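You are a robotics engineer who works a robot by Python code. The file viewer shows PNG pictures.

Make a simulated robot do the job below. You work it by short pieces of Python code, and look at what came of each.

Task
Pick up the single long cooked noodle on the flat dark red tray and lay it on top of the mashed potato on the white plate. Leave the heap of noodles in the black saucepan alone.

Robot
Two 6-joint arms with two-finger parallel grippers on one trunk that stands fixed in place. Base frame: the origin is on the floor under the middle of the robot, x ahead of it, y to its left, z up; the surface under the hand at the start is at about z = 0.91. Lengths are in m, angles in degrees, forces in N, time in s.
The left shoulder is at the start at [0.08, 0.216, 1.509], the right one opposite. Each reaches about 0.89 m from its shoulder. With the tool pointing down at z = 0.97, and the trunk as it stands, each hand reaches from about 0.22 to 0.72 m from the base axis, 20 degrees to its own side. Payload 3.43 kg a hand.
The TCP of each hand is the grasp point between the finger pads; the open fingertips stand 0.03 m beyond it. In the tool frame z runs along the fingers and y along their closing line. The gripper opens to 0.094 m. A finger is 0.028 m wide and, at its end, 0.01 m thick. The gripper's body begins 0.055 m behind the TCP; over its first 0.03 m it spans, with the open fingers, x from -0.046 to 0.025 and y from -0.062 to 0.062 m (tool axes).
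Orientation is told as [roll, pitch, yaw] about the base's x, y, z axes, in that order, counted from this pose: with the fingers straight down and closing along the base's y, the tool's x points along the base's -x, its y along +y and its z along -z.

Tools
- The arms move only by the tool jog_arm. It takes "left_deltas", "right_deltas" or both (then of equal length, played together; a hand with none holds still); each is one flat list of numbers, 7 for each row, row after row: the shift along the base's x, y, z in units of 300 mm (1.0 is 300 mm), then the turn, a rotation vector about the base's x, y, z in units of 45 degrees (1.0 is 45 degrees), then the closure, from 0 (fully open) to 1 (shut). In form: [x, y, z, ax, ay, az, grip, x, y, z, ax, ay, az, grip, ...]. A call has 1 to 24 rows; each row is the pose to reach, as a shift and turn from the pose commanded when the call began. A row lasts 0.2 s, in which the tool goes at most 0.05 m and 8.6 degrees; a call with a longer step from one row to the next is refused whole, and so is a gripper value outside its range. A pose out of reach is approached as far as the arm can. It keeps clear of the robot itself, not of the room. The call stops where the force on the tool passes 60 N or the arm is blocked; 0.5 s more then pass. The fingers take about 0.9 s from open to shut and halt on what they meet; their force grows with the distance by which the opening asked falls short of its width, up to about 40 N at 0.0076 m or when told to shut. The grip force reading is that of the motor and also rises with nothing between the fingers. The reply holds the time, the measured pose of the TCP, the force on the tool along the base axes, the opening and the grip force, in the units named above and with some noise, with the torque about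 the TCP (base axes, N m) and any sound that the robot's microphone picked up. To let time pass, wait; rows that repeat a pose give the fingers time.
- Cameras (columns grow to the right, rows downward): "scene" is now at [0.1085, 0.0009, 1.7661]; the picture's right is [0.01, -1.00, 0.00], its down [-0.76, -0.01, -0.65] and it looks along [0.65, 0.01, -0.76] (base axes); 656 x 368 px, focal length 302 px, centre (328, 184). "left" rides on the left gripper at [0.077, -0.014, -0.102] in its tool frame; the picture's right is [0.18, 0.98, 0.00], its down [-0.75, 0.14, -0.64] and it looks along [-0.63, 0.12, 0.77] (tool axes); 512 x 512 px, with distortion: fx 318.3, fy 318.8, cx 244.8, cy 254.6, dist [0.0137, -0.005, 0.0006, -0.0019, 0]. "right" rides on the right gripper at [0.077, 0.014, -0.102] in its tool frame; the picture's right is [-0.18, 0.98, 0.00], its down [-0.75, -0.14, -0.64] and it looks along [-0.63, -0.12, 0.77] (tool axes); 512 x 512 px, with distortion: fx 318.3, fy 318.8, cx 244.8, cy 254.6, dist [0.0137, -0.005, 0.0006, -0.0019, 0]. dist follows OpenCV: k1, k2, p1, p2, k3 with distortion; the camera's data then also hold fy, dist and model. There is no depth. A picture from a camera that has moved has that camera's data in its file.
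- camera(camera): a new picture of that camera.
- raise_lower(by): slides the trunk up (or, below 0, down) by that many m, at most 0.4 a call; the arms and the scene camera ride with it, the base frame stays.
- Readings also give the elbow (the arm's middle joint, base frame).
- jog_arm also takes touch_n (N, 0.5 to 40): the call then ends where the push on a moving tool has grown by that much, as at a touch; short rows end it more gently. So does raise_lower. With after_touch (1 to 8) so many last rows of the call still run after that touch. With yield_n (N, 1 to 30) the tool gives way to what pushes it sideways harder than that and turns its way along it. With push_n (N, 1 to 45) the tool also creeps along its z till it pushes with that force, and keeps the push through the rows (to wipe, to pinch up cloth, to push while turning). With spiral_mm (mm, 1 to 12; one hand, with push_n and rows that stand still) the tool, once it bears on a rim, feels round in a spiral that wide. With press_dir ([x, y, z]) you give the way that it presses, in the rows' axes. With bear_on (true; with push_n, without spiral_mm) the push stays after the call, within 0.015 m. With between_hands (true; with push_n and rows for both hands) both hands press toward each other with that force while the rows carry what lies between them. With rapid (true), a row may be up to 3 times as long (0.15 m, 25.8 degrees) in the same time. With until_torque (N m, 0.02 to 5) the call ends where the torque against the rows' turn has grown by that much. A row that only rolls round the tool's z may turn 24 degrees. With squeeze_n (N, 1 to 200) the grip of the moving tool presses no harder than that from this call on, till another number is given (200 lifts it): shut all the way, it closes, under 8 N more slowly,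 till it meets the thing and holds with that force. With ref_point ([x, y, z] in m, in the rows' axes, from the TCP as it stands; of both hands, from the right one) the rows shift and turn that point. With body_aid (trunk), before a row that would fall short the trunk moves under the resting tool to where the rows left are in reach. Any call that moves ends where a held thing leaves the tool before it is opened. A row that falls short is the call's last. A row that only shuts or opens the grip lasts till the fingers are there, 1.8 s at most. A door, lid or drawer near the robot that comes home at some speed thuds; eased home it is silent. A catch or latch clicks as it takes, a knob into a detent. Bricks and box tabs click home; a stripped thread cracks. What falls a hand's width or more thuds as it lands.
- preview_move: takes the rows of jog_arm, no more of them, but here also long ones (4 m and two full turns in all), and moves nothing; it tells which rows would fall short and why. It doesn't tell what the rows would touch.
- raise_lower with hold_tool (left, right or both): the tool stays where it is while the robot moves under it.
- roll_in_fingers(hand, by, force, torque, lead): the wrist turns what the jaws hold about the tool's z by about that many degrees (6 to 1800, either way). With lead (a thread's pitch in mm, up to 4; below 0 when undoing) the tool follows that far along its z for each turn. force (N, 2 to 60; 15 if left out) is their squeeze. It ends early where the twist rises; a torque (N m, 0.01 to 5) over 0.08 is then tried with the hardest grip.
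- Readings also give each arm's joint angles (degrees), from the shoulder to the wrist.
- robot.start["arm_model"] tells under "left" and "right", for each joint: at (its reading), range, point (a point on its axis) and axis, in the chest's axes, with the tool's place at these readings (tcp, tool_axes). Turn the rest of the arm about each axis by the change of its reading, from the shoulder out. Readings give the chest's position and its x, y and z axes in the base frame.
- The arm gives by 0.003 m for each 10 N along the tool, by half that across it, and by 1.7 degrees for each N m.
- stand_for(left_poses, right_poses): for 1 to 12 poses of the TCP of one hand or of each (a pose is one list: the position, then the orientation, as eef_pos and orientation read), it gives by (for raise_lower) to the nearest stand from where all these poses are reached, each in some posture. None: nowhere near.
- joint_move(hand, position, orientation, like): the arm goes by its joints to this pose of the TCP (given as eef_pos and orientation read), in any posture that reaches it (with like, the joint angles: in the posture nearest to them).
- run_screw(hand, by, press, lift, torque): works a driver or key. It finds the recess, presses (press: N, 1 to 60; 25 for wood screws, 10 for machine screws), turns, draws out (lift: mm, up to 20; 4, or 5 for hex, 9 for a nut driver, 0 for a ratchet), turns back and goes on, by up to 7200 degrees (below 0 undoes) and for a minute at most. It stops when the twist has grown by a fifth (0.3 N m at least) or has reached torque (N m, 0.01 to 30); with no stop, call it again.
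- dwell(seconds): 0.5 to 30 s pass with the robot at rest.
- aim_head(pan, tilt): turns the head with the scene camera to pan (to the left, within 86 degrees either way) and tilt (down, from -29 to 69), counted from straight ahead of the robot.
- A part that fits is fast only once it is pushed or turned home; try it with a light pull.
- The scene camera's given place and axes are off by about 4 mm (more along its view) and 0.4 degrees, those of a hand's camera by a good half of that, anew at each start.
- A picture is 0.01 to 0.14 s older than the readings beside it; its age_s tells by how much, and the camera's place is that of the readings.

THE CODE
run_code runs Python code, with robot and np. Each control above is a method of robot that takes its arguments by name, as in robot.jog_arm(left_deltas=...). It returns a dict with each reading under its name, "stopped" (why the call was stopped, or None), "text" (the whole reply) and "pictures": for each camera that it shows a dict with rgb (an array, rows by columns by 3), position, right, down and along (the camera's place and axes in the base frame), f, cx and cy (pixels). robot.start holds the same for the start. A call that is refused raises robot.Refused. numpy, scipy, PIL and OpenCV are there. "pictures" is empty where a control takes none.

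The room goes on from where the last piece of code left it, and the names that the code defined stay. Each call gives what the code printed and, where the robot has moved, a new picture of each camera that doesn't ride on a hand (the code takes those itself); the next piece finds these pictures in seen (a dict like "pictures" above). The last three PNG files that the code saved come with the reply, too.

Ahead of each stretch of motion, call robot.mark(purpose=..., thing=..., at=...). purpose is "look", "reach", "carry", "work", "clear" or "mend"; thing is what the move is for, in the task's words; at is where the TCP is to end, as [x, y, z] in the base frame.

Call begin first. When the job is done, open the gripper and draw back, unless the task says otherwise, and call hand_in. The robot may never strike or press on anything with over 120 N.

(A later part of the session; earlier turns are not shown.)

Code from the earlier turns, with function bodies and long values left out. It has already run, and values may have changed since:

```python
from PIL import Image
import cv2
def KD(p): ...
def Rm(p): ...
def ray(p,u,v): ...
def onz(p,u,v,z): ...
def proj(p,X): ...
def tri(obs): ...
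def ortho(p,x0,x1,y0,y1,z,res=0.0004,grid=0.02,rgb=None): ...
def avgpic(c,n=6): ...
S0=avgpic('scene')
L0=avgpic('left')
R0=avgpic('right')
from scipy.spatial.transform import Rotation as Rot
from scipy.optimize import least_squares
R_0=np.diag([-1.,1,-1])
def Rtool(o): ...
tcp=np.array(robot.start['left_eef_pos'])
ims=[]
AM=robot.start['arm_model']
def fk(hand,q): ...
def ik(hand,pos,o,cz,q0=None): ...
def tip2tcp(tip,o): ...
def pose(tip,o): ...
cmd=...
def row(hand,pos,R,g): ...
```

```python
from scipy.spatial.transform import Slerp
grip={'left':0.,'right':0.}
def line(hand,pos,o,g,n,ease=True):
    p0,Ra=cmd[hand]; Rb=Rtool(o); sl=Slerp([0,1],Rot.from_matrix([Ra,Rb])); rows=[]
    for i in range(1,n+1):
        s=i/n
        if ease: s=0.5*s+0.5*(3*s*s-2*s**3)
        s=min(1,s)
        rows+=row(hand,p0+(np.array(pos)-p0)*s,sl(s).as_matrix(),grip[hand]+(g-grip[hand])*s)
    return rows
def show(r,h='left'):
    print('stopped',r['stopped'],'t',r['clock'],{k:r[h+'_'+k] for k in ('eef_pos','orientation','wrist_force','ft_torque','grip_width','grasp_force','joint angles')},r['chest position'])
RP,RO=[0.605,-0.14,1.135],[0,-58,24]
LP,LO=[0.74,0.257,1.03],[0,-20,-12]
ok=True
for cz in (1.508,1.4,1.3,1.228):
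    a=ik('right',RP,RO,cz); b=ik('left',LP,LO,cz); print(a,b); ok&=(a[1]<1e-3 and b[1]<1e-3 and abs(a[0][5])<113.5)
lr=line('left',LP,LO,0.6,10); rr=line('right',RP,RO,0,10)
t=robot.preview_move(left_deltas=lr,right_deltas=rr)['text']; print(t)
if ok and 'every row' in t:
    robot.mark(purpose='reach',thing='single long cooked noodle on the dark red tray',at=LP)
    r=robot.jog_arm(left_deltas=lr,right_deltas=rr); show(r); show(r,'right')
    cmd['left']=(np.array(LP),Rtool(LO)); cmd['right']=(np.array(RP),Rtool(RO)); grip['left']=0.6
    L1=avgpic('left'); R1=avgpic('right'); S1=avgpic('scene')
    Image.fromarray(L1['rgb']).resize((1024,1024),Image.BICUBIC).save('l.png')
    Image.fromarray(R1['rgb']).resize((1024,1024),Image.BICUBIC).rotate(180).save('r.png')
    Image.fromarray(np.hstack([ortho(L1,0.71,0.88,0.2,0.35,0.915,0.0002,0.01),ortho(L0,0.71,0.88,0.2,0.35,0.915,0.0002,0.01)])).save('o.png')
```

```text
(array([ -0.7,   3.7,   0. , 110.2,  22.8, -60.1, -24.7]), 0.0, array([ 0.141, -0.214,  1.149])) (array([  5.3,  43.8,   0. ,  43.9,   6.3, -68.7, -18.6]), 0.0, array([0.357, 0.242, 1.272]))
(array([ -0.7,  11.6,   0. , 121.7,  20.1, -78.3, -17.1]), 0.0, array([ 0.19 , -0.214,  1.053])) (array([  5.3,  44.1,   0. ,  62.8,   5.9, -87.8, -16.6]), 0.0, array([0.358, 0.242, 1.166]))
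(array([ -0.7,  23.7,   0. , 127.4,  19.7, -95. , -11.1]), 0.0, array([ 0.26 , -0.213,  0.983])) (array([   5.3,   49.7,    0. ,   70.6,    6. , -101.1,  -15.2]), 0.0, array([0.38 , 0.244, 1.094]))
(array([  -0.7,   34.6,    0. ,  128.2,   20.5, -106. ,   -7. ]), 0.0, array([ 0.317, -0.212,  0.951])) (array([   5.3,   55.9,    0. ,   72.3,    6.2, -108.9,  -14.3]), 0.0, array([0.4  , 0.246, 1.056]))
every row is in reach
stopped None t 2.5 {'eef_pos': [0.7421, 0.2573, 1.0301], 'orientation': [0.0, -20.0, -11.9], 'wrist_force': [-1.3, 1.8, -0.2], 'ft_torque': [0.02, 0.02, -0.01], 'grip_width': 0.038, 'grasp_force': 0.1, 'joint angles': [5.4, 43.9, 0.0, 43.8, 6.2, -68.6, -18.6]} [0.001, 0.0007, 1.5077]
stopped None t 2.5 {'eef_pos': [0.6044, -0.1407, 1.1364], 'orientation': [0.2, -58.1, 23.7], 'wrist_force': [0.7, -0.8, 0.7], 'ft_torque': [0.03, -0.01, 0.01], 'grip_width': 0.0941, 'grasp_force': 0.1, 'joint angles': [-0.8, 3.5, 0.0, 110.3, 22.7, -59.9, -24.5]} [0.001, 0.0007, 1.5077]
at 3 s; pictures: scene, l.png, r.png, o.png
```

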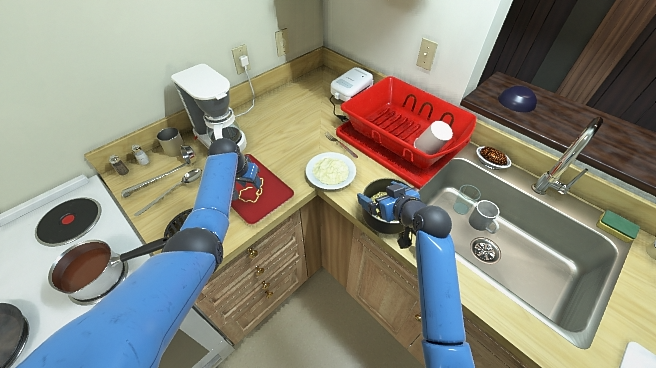

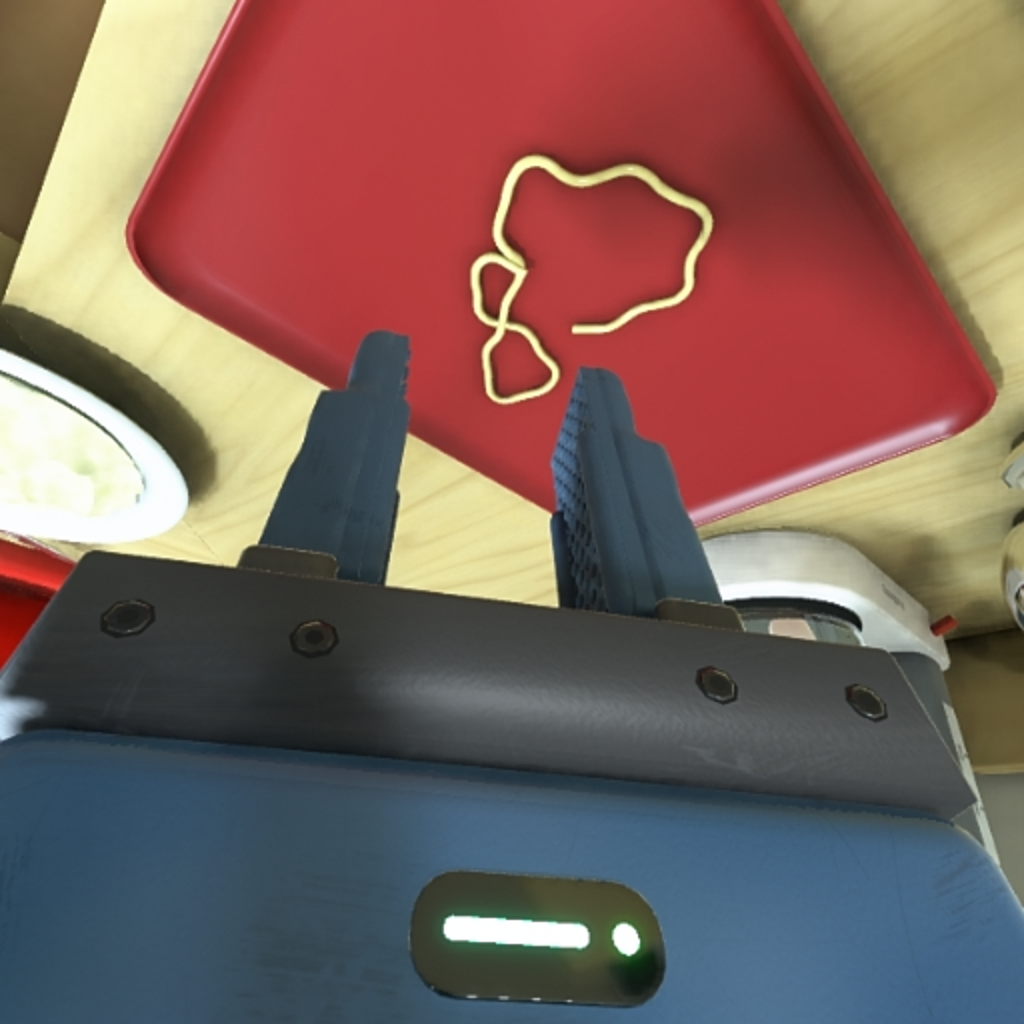

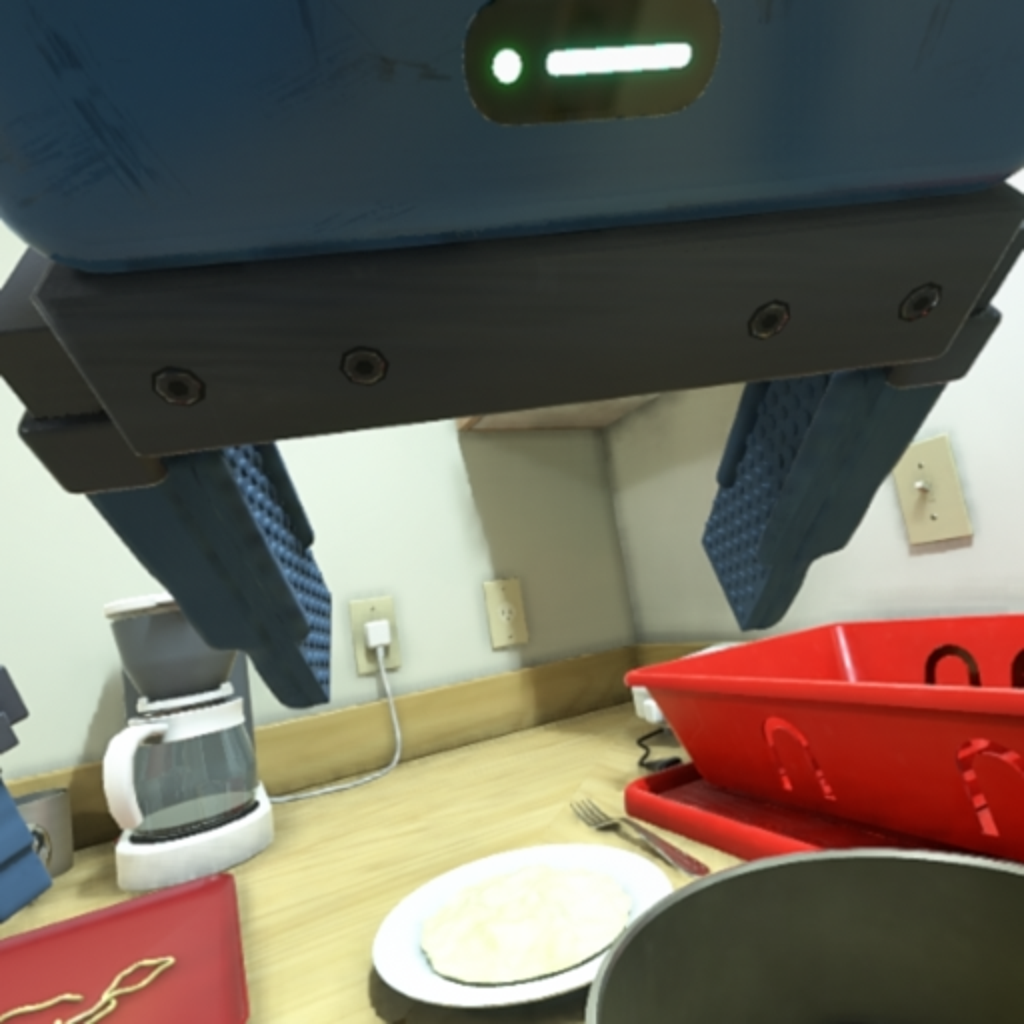

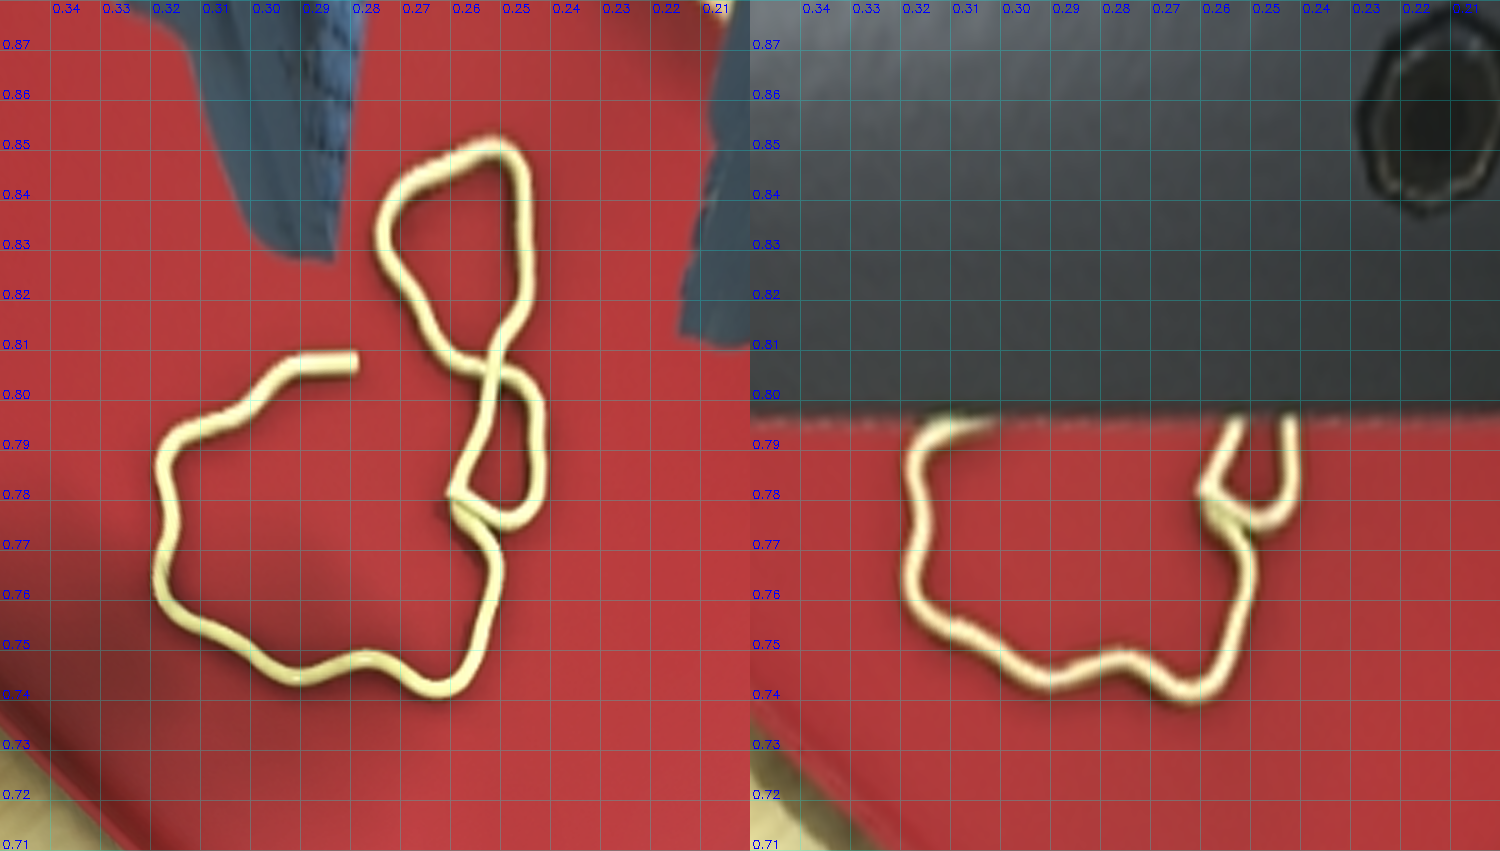

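```python
robot.mark(purpose='reach',thing='single long cooked noodle on the dark red tray',at=LP)
r=robot.raise_lower(by=-0.28,hold_tool='both'); print(r['text'])
L2=avgpic('left'); R2=avgpic('right'); S2=avgpic('scene')
Image.fromarray(L2['rgb']).resize((1024,1024),Image.BICUBIC).save('l.png')
Image.fromarray(np.hstack([ortho(L2,0.71,0.88,0.2,0.35,0.915,0.0002,0.01),ortho(R2,0.71,0.88,0.2,0.35,0.915,0.0002,0.01)])).save('o.png')
Image.fromarray(np.vstack([np.hstack([ortho(p,0.77,1.01,-0.12,0.12,0.93,0.0004) for p in ps]) for ps in ((S1,S2),(L2,R2))])).save('o2.png')
```

```text
clock: 7.1
left_eef_pos: [0.7399, 0.2582, 1.0324]
left_orientation: [0.0, -20.0, -11.9]
left_wrist_force: [0.0, -0.2, 0.4]
left_ft_torque: [0.02, -0.05, 0.0]
left_grip_width: 0.038
left_grasp_force: 0.1
left_joint angles: [5.4, 56.0, 0.0, 72.1, 6.1, -108.7, -14.3]
left_elbow: [0.398, 0.2468, 1.0592]
right_eef_pos: [0.6045, -0.1406, 1.136]
right_orientation: [0.3, -58.3, 23.6]
right_wrist_force: [0.8, -0.1, 0.3]
right_ft_torque: [0.03, 0.02, -0.03]
right_grip_width: 0.0941
right_grasp_force: 0.0
right_joint angles: [-0.8, 34.3, 0.0, 128.4, 20.3, -105.8, -6.8]
right_elbow: [0.3137, -0.2114, 0.9483]
trunk travel left (down, up): [-0.56, 0.28]
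chest position: [0.0002, 0.0009, 1.2302]
chest axes: [[1.0, 0.0, -0.0005], [0.0, 1.0, 0.0], [0.0005, 0.0, 1.0]]
head pan, tilt: [0.7, 49.7]
at 7 s; pictures: scene, l.png, o.png, o2.png
```

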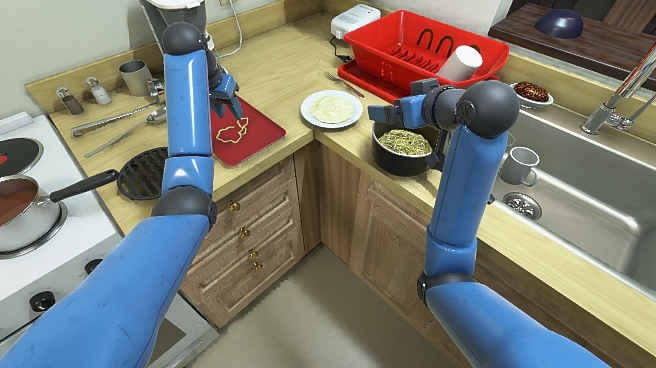

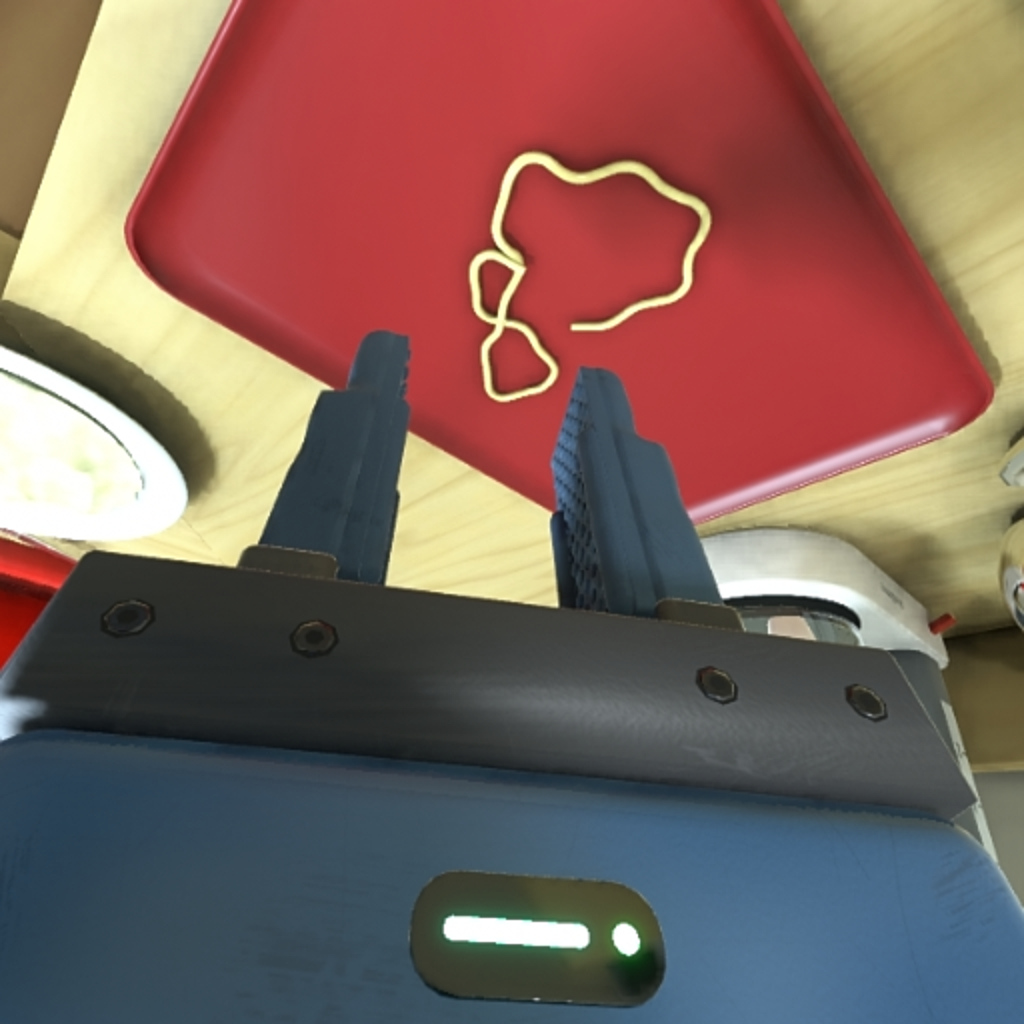

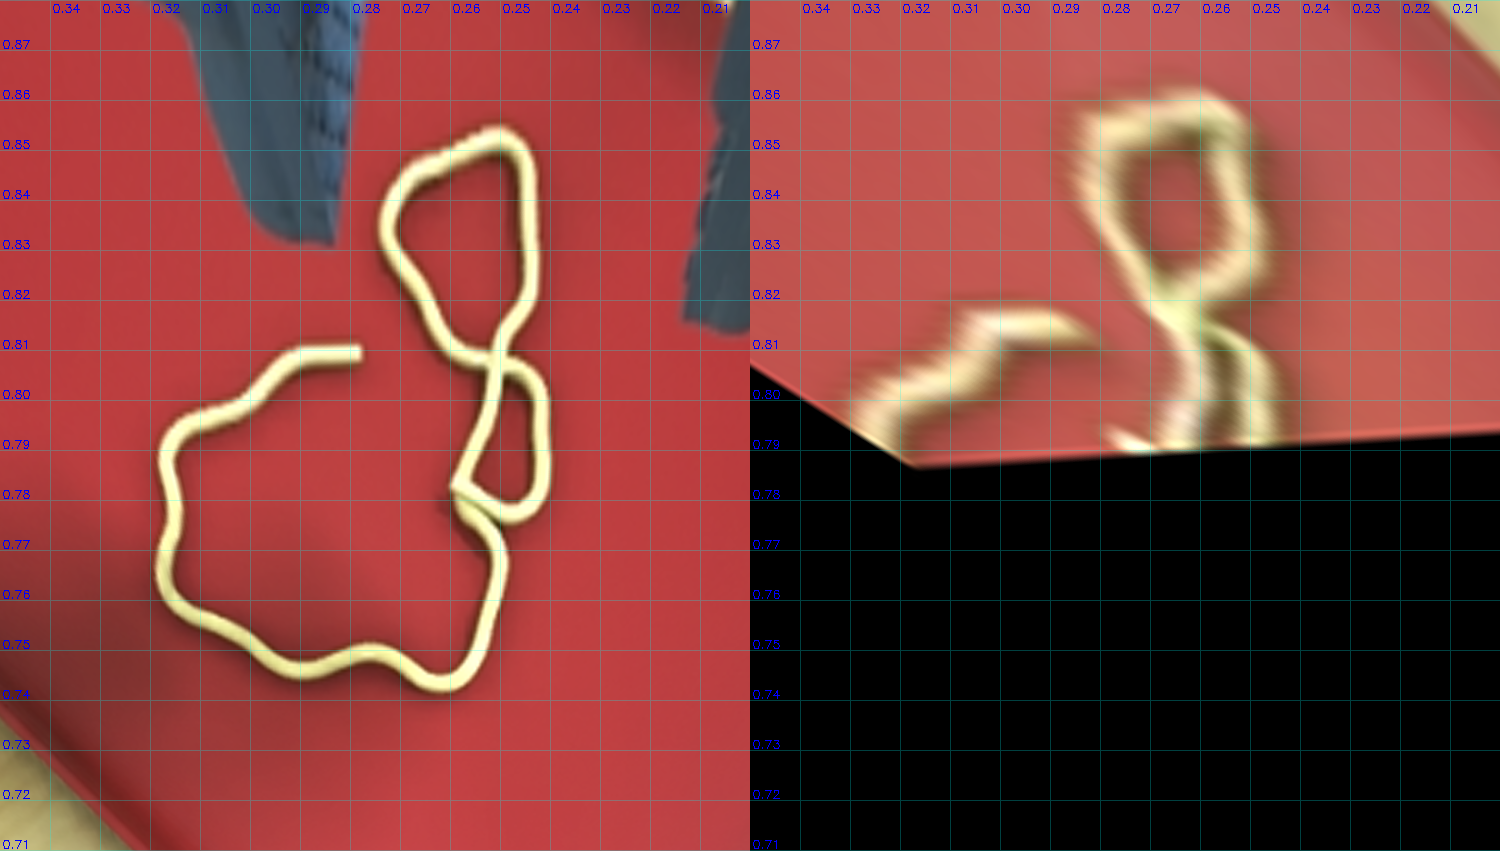

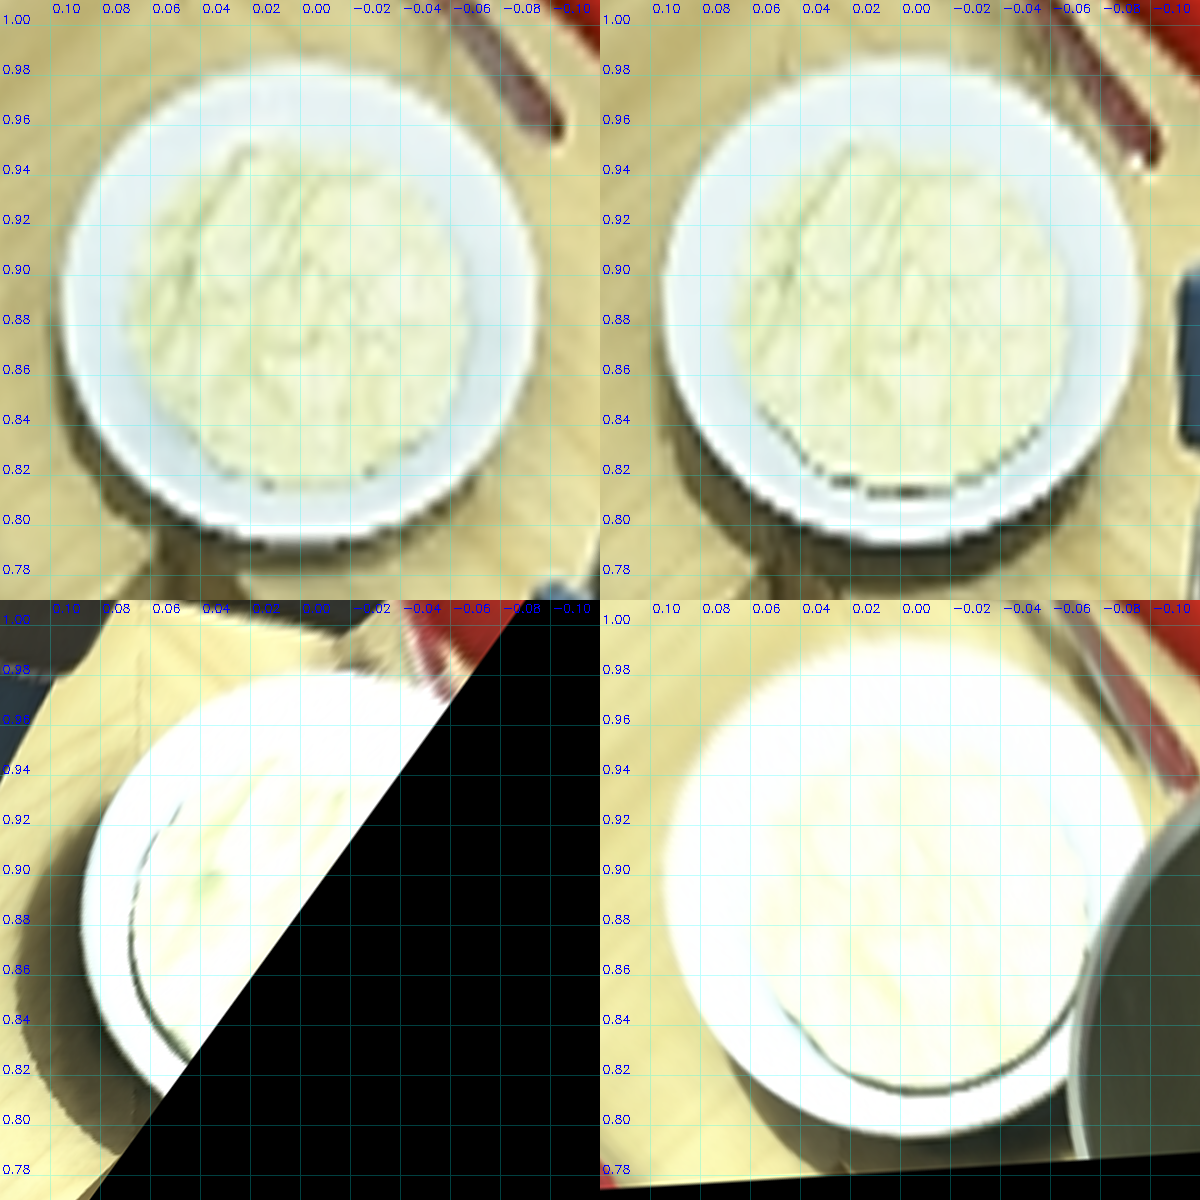

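```python
Rt=Rtool(r['left_orientation']); pt=np.array(r['left_eef_pos'])
print('cam in tool',Rt.T@(L2['position']-pt))
for u,v in ((409,337),(582,368),(553,462)):
    d=Rt.T@ray(L2,u/2-.5,v/2-.5); o=np.array([0.077,-0.014,-0.102]); print(o+d*(0.03-o[2])/d[2])
GO=[0,-3,-15]; tip=np.array([0.757,0.2528,0.926]); GP=tip2tcp(tip,GO)
print(ik('left',GP,GO,1.23),ik('left',GP-[0,0,0.015],GO,1.23))
g=1-0.02/0.094
lr=line('left',GP,GO,g,6)
t=robot.preview_move(left_deltas=lr+row('left',GP-[0,0,0.016],Rtool(GO),g))['text']; print(t)
if 'every row' in t:
    robot.mark(purpose='reach',thing='single long cooked noodle on the dark red tray',at=[float(v) for v in GP-[0,0,0.012]])
    r=robot.jog_arm(left_deltas=lr); show(r)
    cmd['left']=(GP,Rtool(GO)); grip['left']=g
    L3=avgpic('left')
    Image.fromarray(L3['rgb']).resize((1024,1024),Image.BICUBIC).save('l.png')
    Image.fromarray(np.hstack([ortho(L3,0.71,0.88,0.2,0.35,0.915,0.0002,0.01),ortho(L2,0.71,0.88,0.2,0.35,0.915,0.0002,0.01)])).save('o.png')
```

```text
cam in tool [ 0.07659506 -0.01639375 -0.10066808]
[ 0.01343109 -0.02022994  0.03      ]
[0.01321404 0.01931954 0.03      ]
[-0.01357661  0.01927997  0.03      ]
(array([   3.4,   67. ,    0. ,   36.4,    1. , -100.6,  -18.2]), 0.0, array([0.428, 0.237, 1.123])) (array([  3.4,  66.4,   0. ,  34.9,   1. , -98.5, -18.2]), 0.0, array([0.427, 0.237, 1.119]))
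every row is in reach
stopped None t 9.0 {'eef_pos': [0.7565, 0.2529, 0.9583], 'orientation': [0.2, -2.8, -15.3], 'wrist_force': [-0.1, 0.9, 0.2], 'ft_torque': [0.01, 0.0, 0.0], 'grip_width': 0.0195, 'grasp_force': 0.0, 'joint angles': [3.4, 68.2, 0.0, 34.5, 0.7, -99.9, -18.4]} [-0.0001, 0.001, 1.2302]
at 9 s; pictures: scene, l.png, o.png
```

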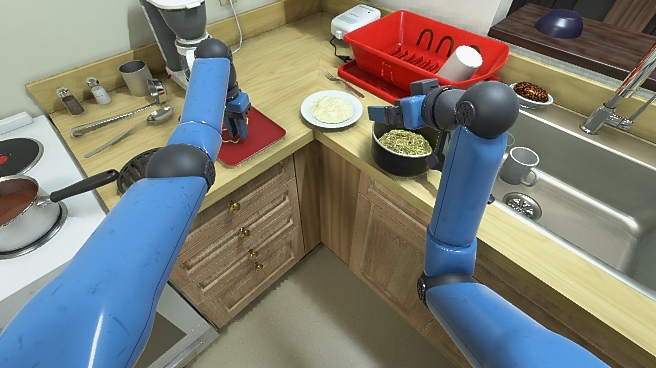

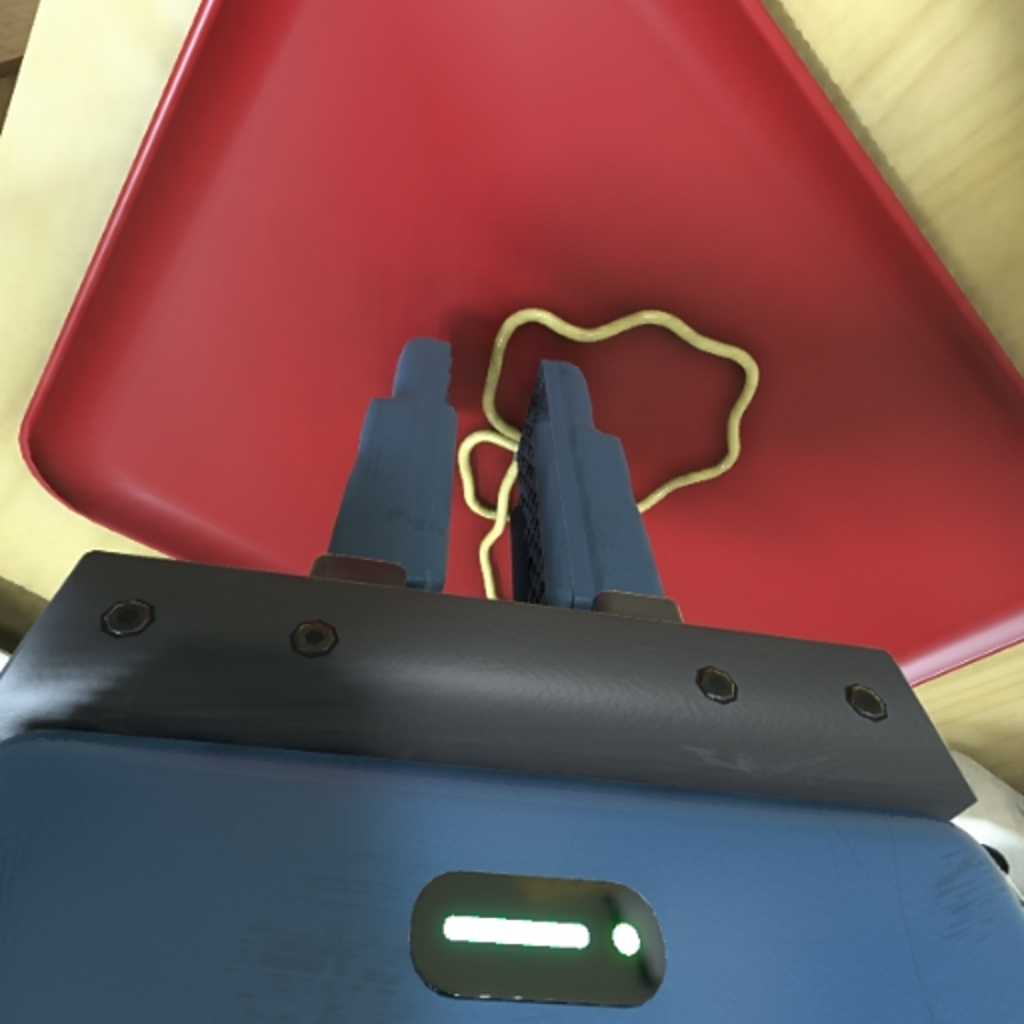

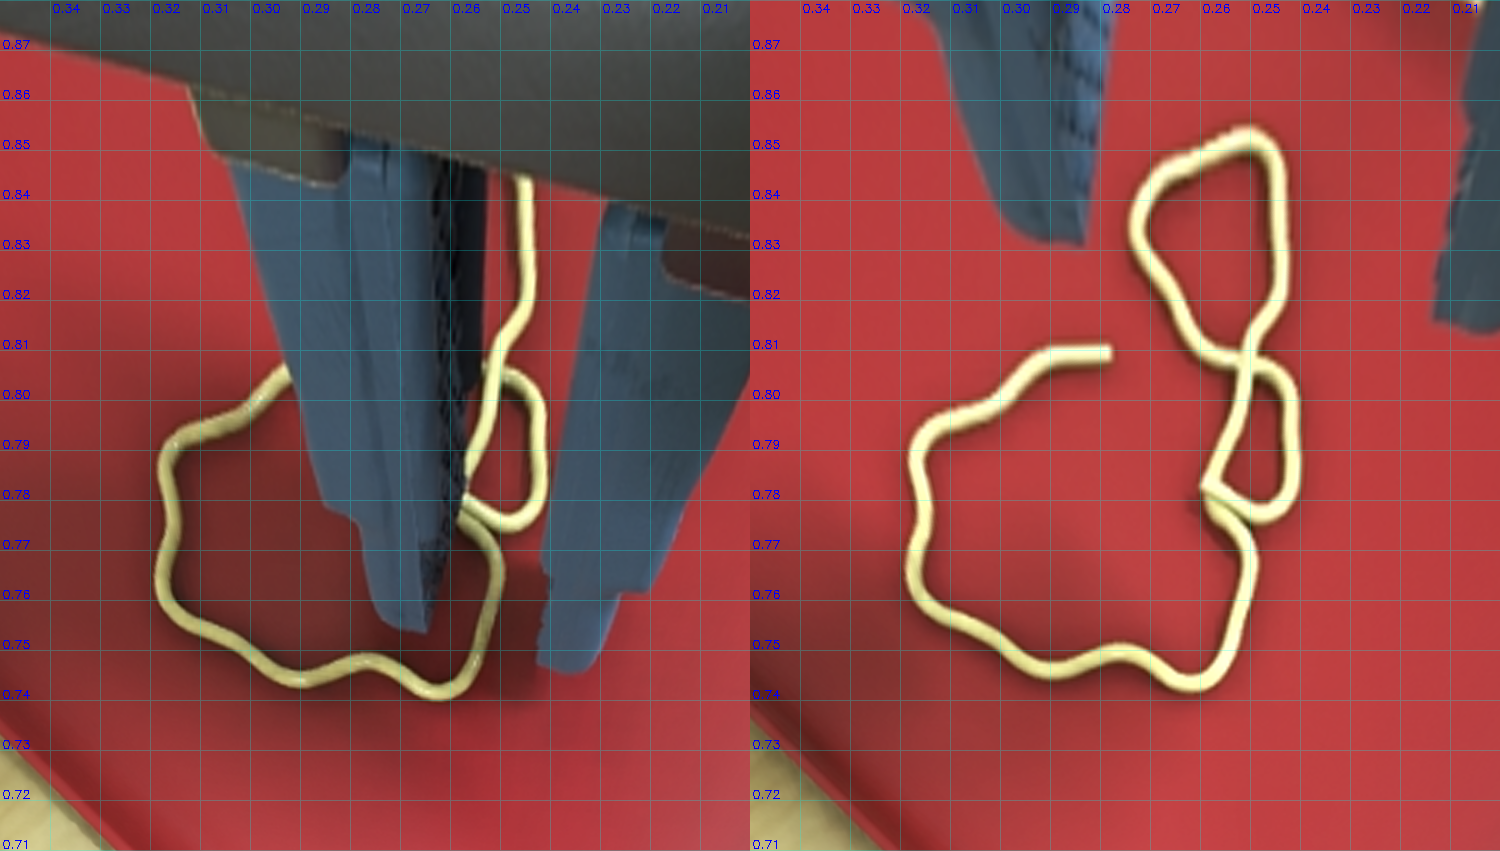

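```python
def nominal(p,r,h='left'):
    q=dict(p); Rt=Rtool(r[h+'_orientation']); q['position']=np.array(r[h+'_eef_pos'])+Rt@np.array([0.077,-0.0136 if h=='left' else 0.0136,-0.102]); return q
def foot(p,r,z,shift=(0,0,0),w=None):
    q=nominal(p,r); Rt=Rtool(r['left_orientation']); pt=np.array(r['left_eef_pos'])+shift; w=(w or r['left_grip_width'])/2
    x0,x1,y0,y1,res=0.725,0.80,0.22,0.295,0.0001
    im=ortho(q,x0,x1,y0,y1,z,res,0.01)
    for s in (1,-1):
        c=np.array([pt+Rt@np.array([a,s*b,0.03]) for a,b in ((.014,w),(-.014,w),(-.014,w+.01),(.014,w+.01))])
        cv2.polylines(im,[np.stack([(y1-c[:,1])/res,(x1-c[:,0])/res],1).astype(np.int32)],True,(0,255,0),1)
    return im
print(nominal(L3,r)['position']-L3['position'])
Image.fromarray(np.hstack([foot(L3,r,0.9155),foot(L3,r,0.9155,(0.002,-0.002,0))])).save('o.png')
```

```text
[0.00053133 0.00154681 0.00056876]
at 9 s; pictures: o.png
```

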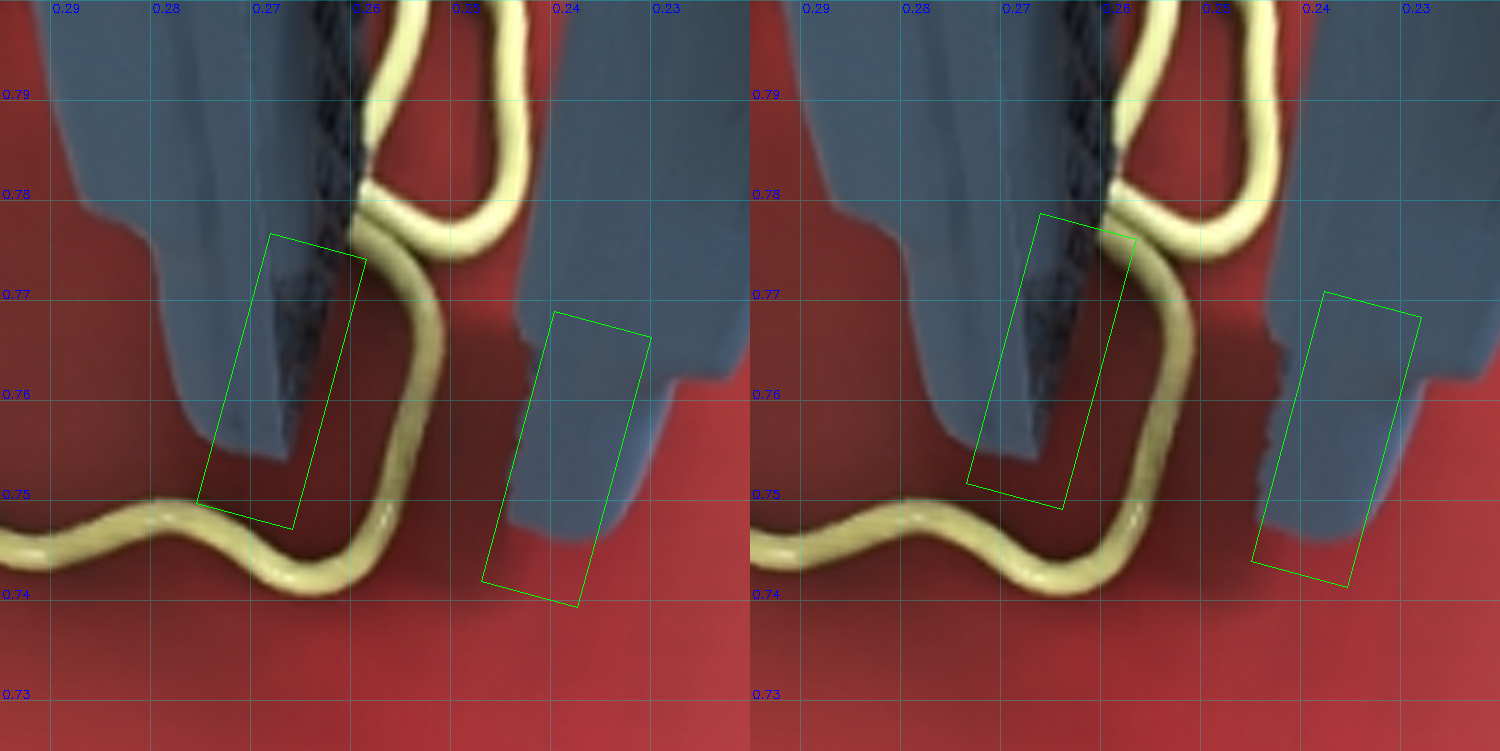

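```python
dz=[0.004,0.0075,0.0095]+list(np.arange(0.0105,0.0185,0.0007))
rows=[]
for d in dz: rows+=[0.0005/0.3,0.001/0.3,-float(d)/0.3,0,0,0,g]
r=robot.jog_arm(left_deltas=rows,touch_n=2.5); show(r)
L4=avgpic('left')
Image.fromarray(L4['rgb']).crop((150,100,406,306)).resize((1280,1030),Image.BICUBIC).save('l.png')
```

```text
stopped stopped in row 10 (left hand): the force on the tool changed by as much as was asked; the commanded pose now lies on the row's line, as far along as the tool got t 11.6 {'eef_pos': [0.7577, 0.253, 0.9441], 'orientation': [0.2, -2.8, -15.3], 'wrist_force': [0.0, -0.6, 1.1], 'ft_torque': [-0.04, 0.02, -0.01], 'grip_width': 0.0195, 'grasp_force': 0.0, 'joint angles': [3.5, 67.7, 0.0, 33.0, 0.7, -98.0, -18.6]} [-0.0002, 0.0009, 1.2302]
at 12 s; pictures: scene, l.png
```

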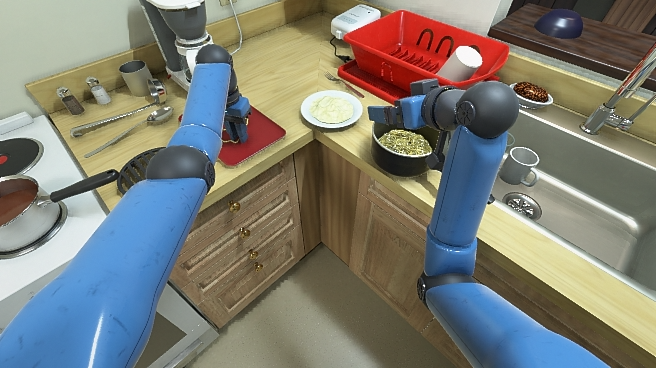

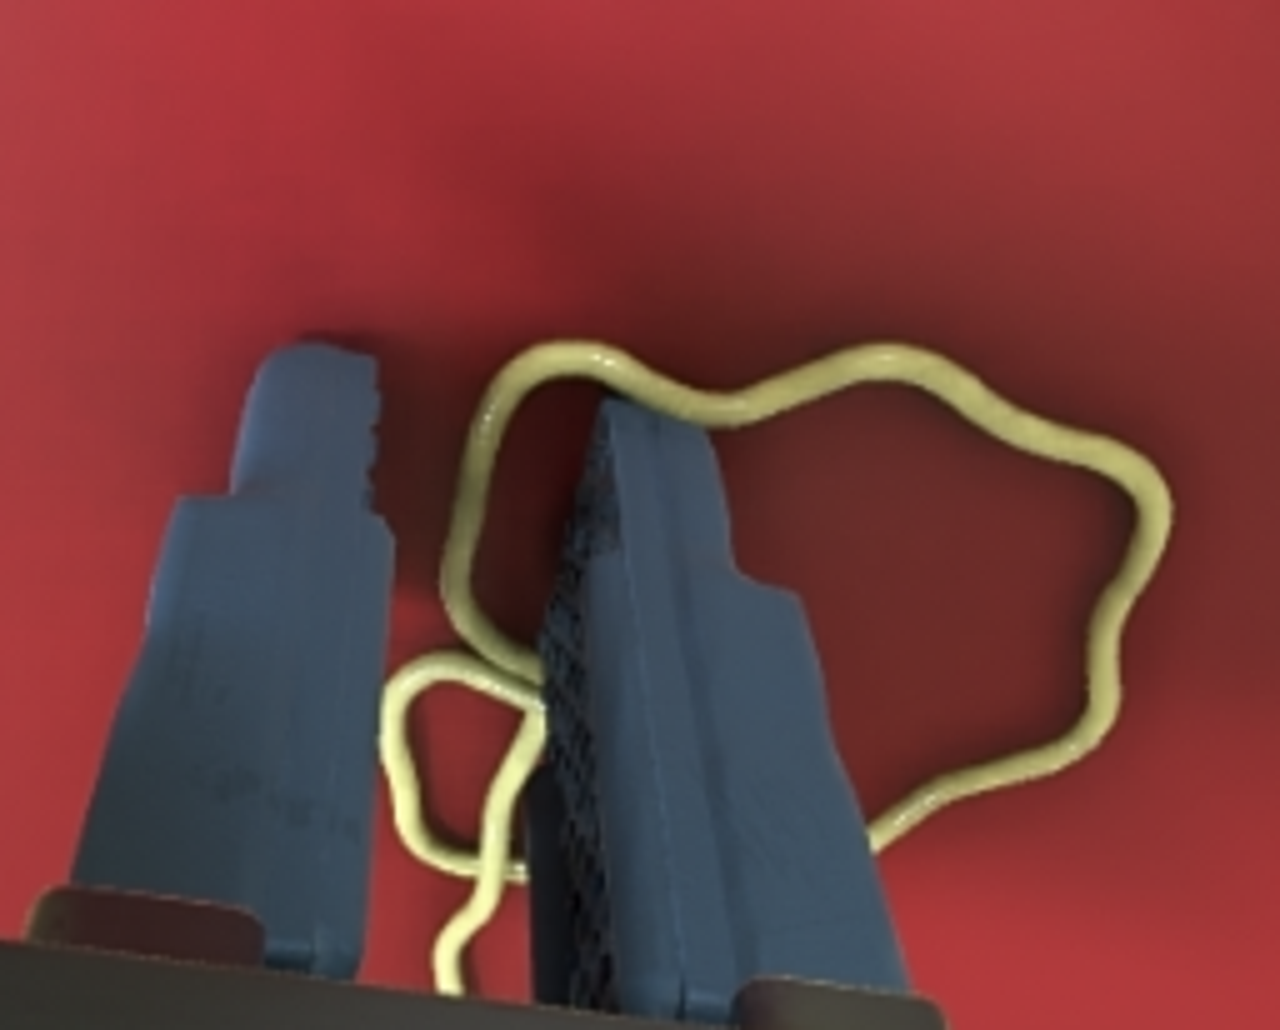

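```python
r=robot.jog_arm(left_deltas=[0,0,0,0,0,0,1.0],squeeze_n=4); show(r); print(r['text'])
grip['left']=1.0
L5=avgpic('left')
Image.fromarray(L5['rgb']).crop((150,100,406,306)).resize((1280,1030),Image.BICUBIC).save('l.png')
```

```text
stopped None t 13.1 {'eef_pos': [0.7575, 0.2528, 0.9441], 'orientation': [0.2, -3.0, -15.2], 'wrist_force': [0.3, 0.3, 1.4], 'ft_torque': [0.02, -0.01, 0.01], 'grip_width': 0.0018, 'grasp_force': 30.4, 'joint angles': [3.5, 67.2, 0.0, 34.2, 0.7, -98.4, -18.5]} [-0.0, 0.0009, 1.2302]
clock: 13.1
left_eef_pos: [0.7575, 0.2528, 0.9441]
left_orientation: [0.2, -3.0, -15.2]
left_wrist_force: [0.3, 0.3, 1.4]
left_mean force: [-0.1, -0.06, 0.81]
left_ft_torque: [0.02, -0.01, 0.01]
left_grip_width: 0.0018
left_grasp_force: 30.4
left_joint angles: [3.5, 67.2, 0.0, 34.2, 0.7, -98.4, -18.5]
left_elbow: [0.429, 0.2388, 1.1209]
right_eef_pos: [0.604, -0.1395, 1.1334]
right_orientation: [0.3, -58.3, 23.6]
right_wrist_force: [-0.1, 0.3, 0.3]
right_mean force: [0.1, 0.01, -0.34]
right_ft_torque: [0.02, 0.01, -0.02]
right_grip_width: 0.0941
right_grasp_force: 0.2
right_joint angles: [-0.8, 34.2, 0.0, 128.4, 20.3, -105.7, -6.9]
right_elbow: [0.3116, -0.2102, 0.9502]
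left joints allow a turn about the tool's z of: [150.0, -190.0]
trunk travel left (down, up): [-0.561, 0.279]
chest position: [-0.0, 0.0009, 1.2302]
chest axes: [[1.0, 0.0, -0.0003], [0.0, 1.0, 0.0], [0.0003, 0.0, 1.0]]
head pan, tilt: [0.7, 49.7]
at 13 s; pictures: scene, l.png
```

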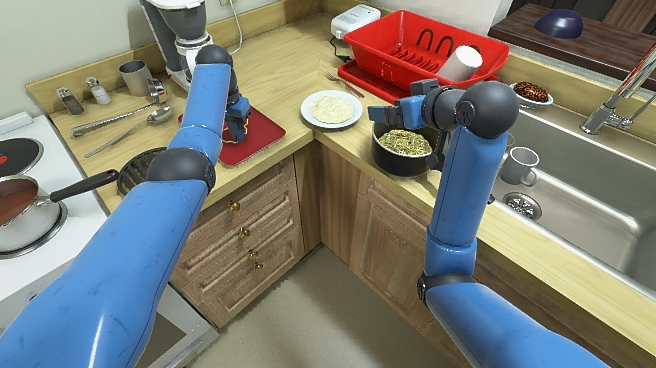

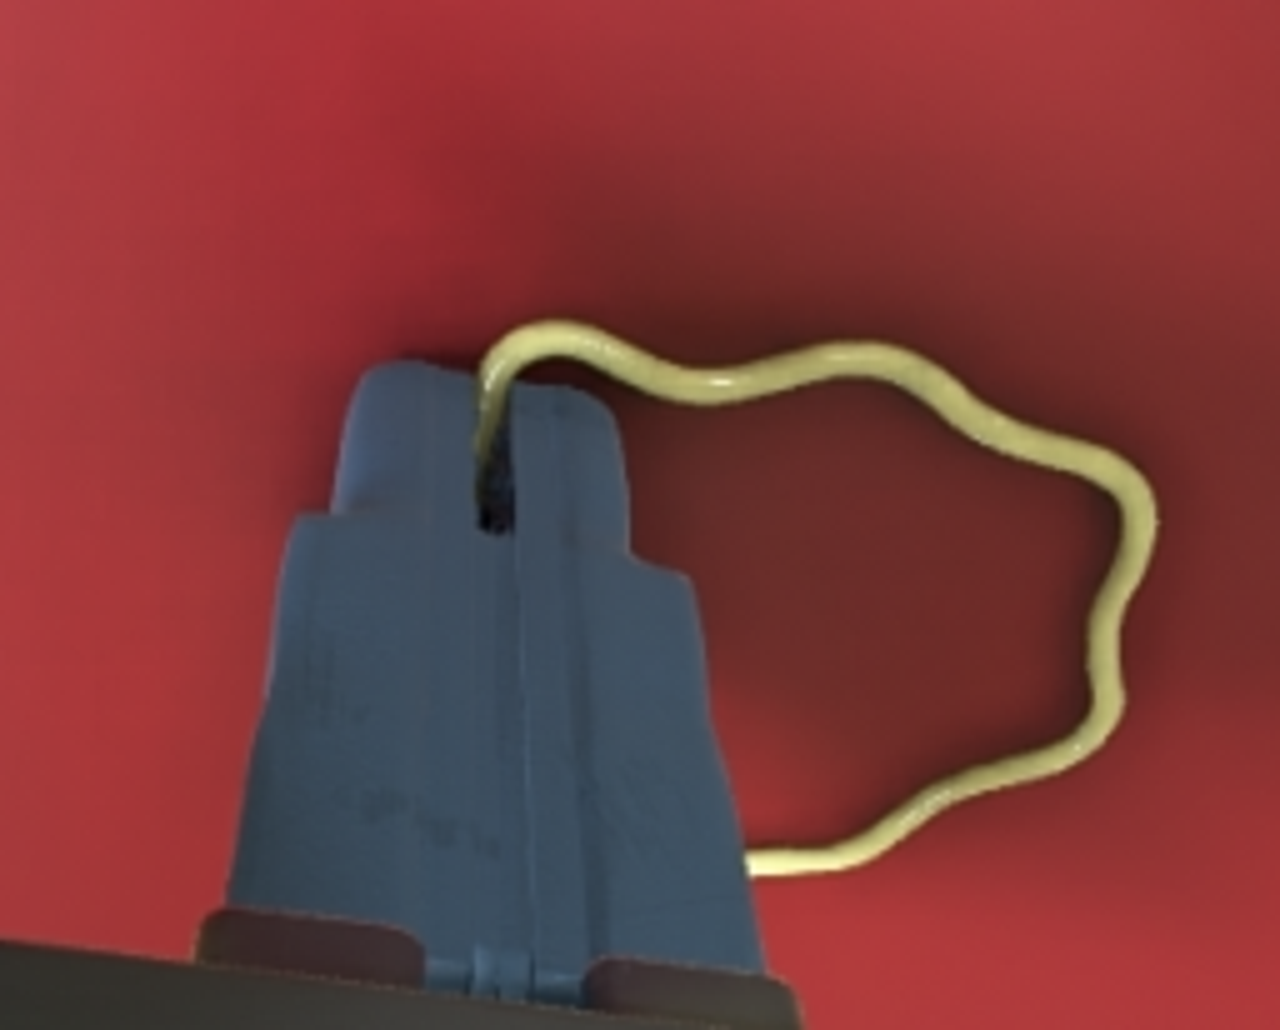

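```python
cmd['left']=(np.array([0.757,0.2533,0.9438]),Rtool(GO))
UO=[0,-48,-15]; UP=tip2tcp([0.80,0.235,1.165],UO)
lr=line('left',UP,UO,1.0,14)
for s in (0.1,.3,.5,.7,1): print(ik('left',cmd['left'][0]*(1-s)+UP*s,[0,-3-45*s,-15],1.23))
t=robot.preview_move(left_deltas=lr)['text']; print(t)
if 'every row' in t:
    robot.mark(purpose='carry',thing='noodle onto the mashed potato on the white plate',at=[0.85,0.005,0.975])
    r=robot.jog_arm(left_deltas=lr); show(r)
    cmd['left']=(UP,Rtool(UO))
    L6=avgpic('left',1); R6=avgpic('right',1); S6=avgpic('scene',1)
    Image.fromarray(L6['rgb']).resize((1024,1024),Image.BICUBIC).rotate(180).save('l.png')
    Image.fromarray(R6['rgb']).resize((1024,1024),Image.BICUBIC).rotate(180).save('r.png')
    Image.fromarray(S6['rgb']).crop((150,0,390,180)).resize((1200,900),Image.BICUBIC).save('s.png')
```

```text
(array([   3.7,   63.8,    0. ,   45. ,    2.5, -101.7,  -18.1]), 0.0, array([0.421, 0.239, 1.104]))
(array([   4.4,   60.9,    0. ,   59. ,    5.6, -104.2,  -17.3]), 0.0, array([0.414, 0.242, 1.086]))
(array([   5.1,   60. ,    0. ,   68.4,    8.8, -104.1,  -16.1]), 0.0, array([0.412, 0.246, 1.081]))
(array([   5.7,   60.1,    0. ,   75.2,   11.9, -102.4,  -14.8]), 0.0, array([0.412, 0.25 , 1.082]))
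(array([  6.6,  61.3,   0. ,  82.2,  16. , -97.3, -12.8]), 0.0, array([0.414, 0.255, 1.089]))
every row is in reach
stopped None t 16.4 {'eef_pos': [0.7799, 0.2413, 1.1866], 'orientation': [0.2, -48.1, -15.0], 'wrist_force': [1.1, 0.1, 0.0], 'ft_torque': [0.02, -0.01, 0.0], 'grip_width': 0.0024, 'grasp_force': 6.9, 'joint angles': [6.8, 61.7, 0.0, 81.8, 16.1, -97.3, -12.9]} [-0.0, 0.0008, 1.2302]
at 17 s; pictures: scene, l.png, r.png, s.png
```

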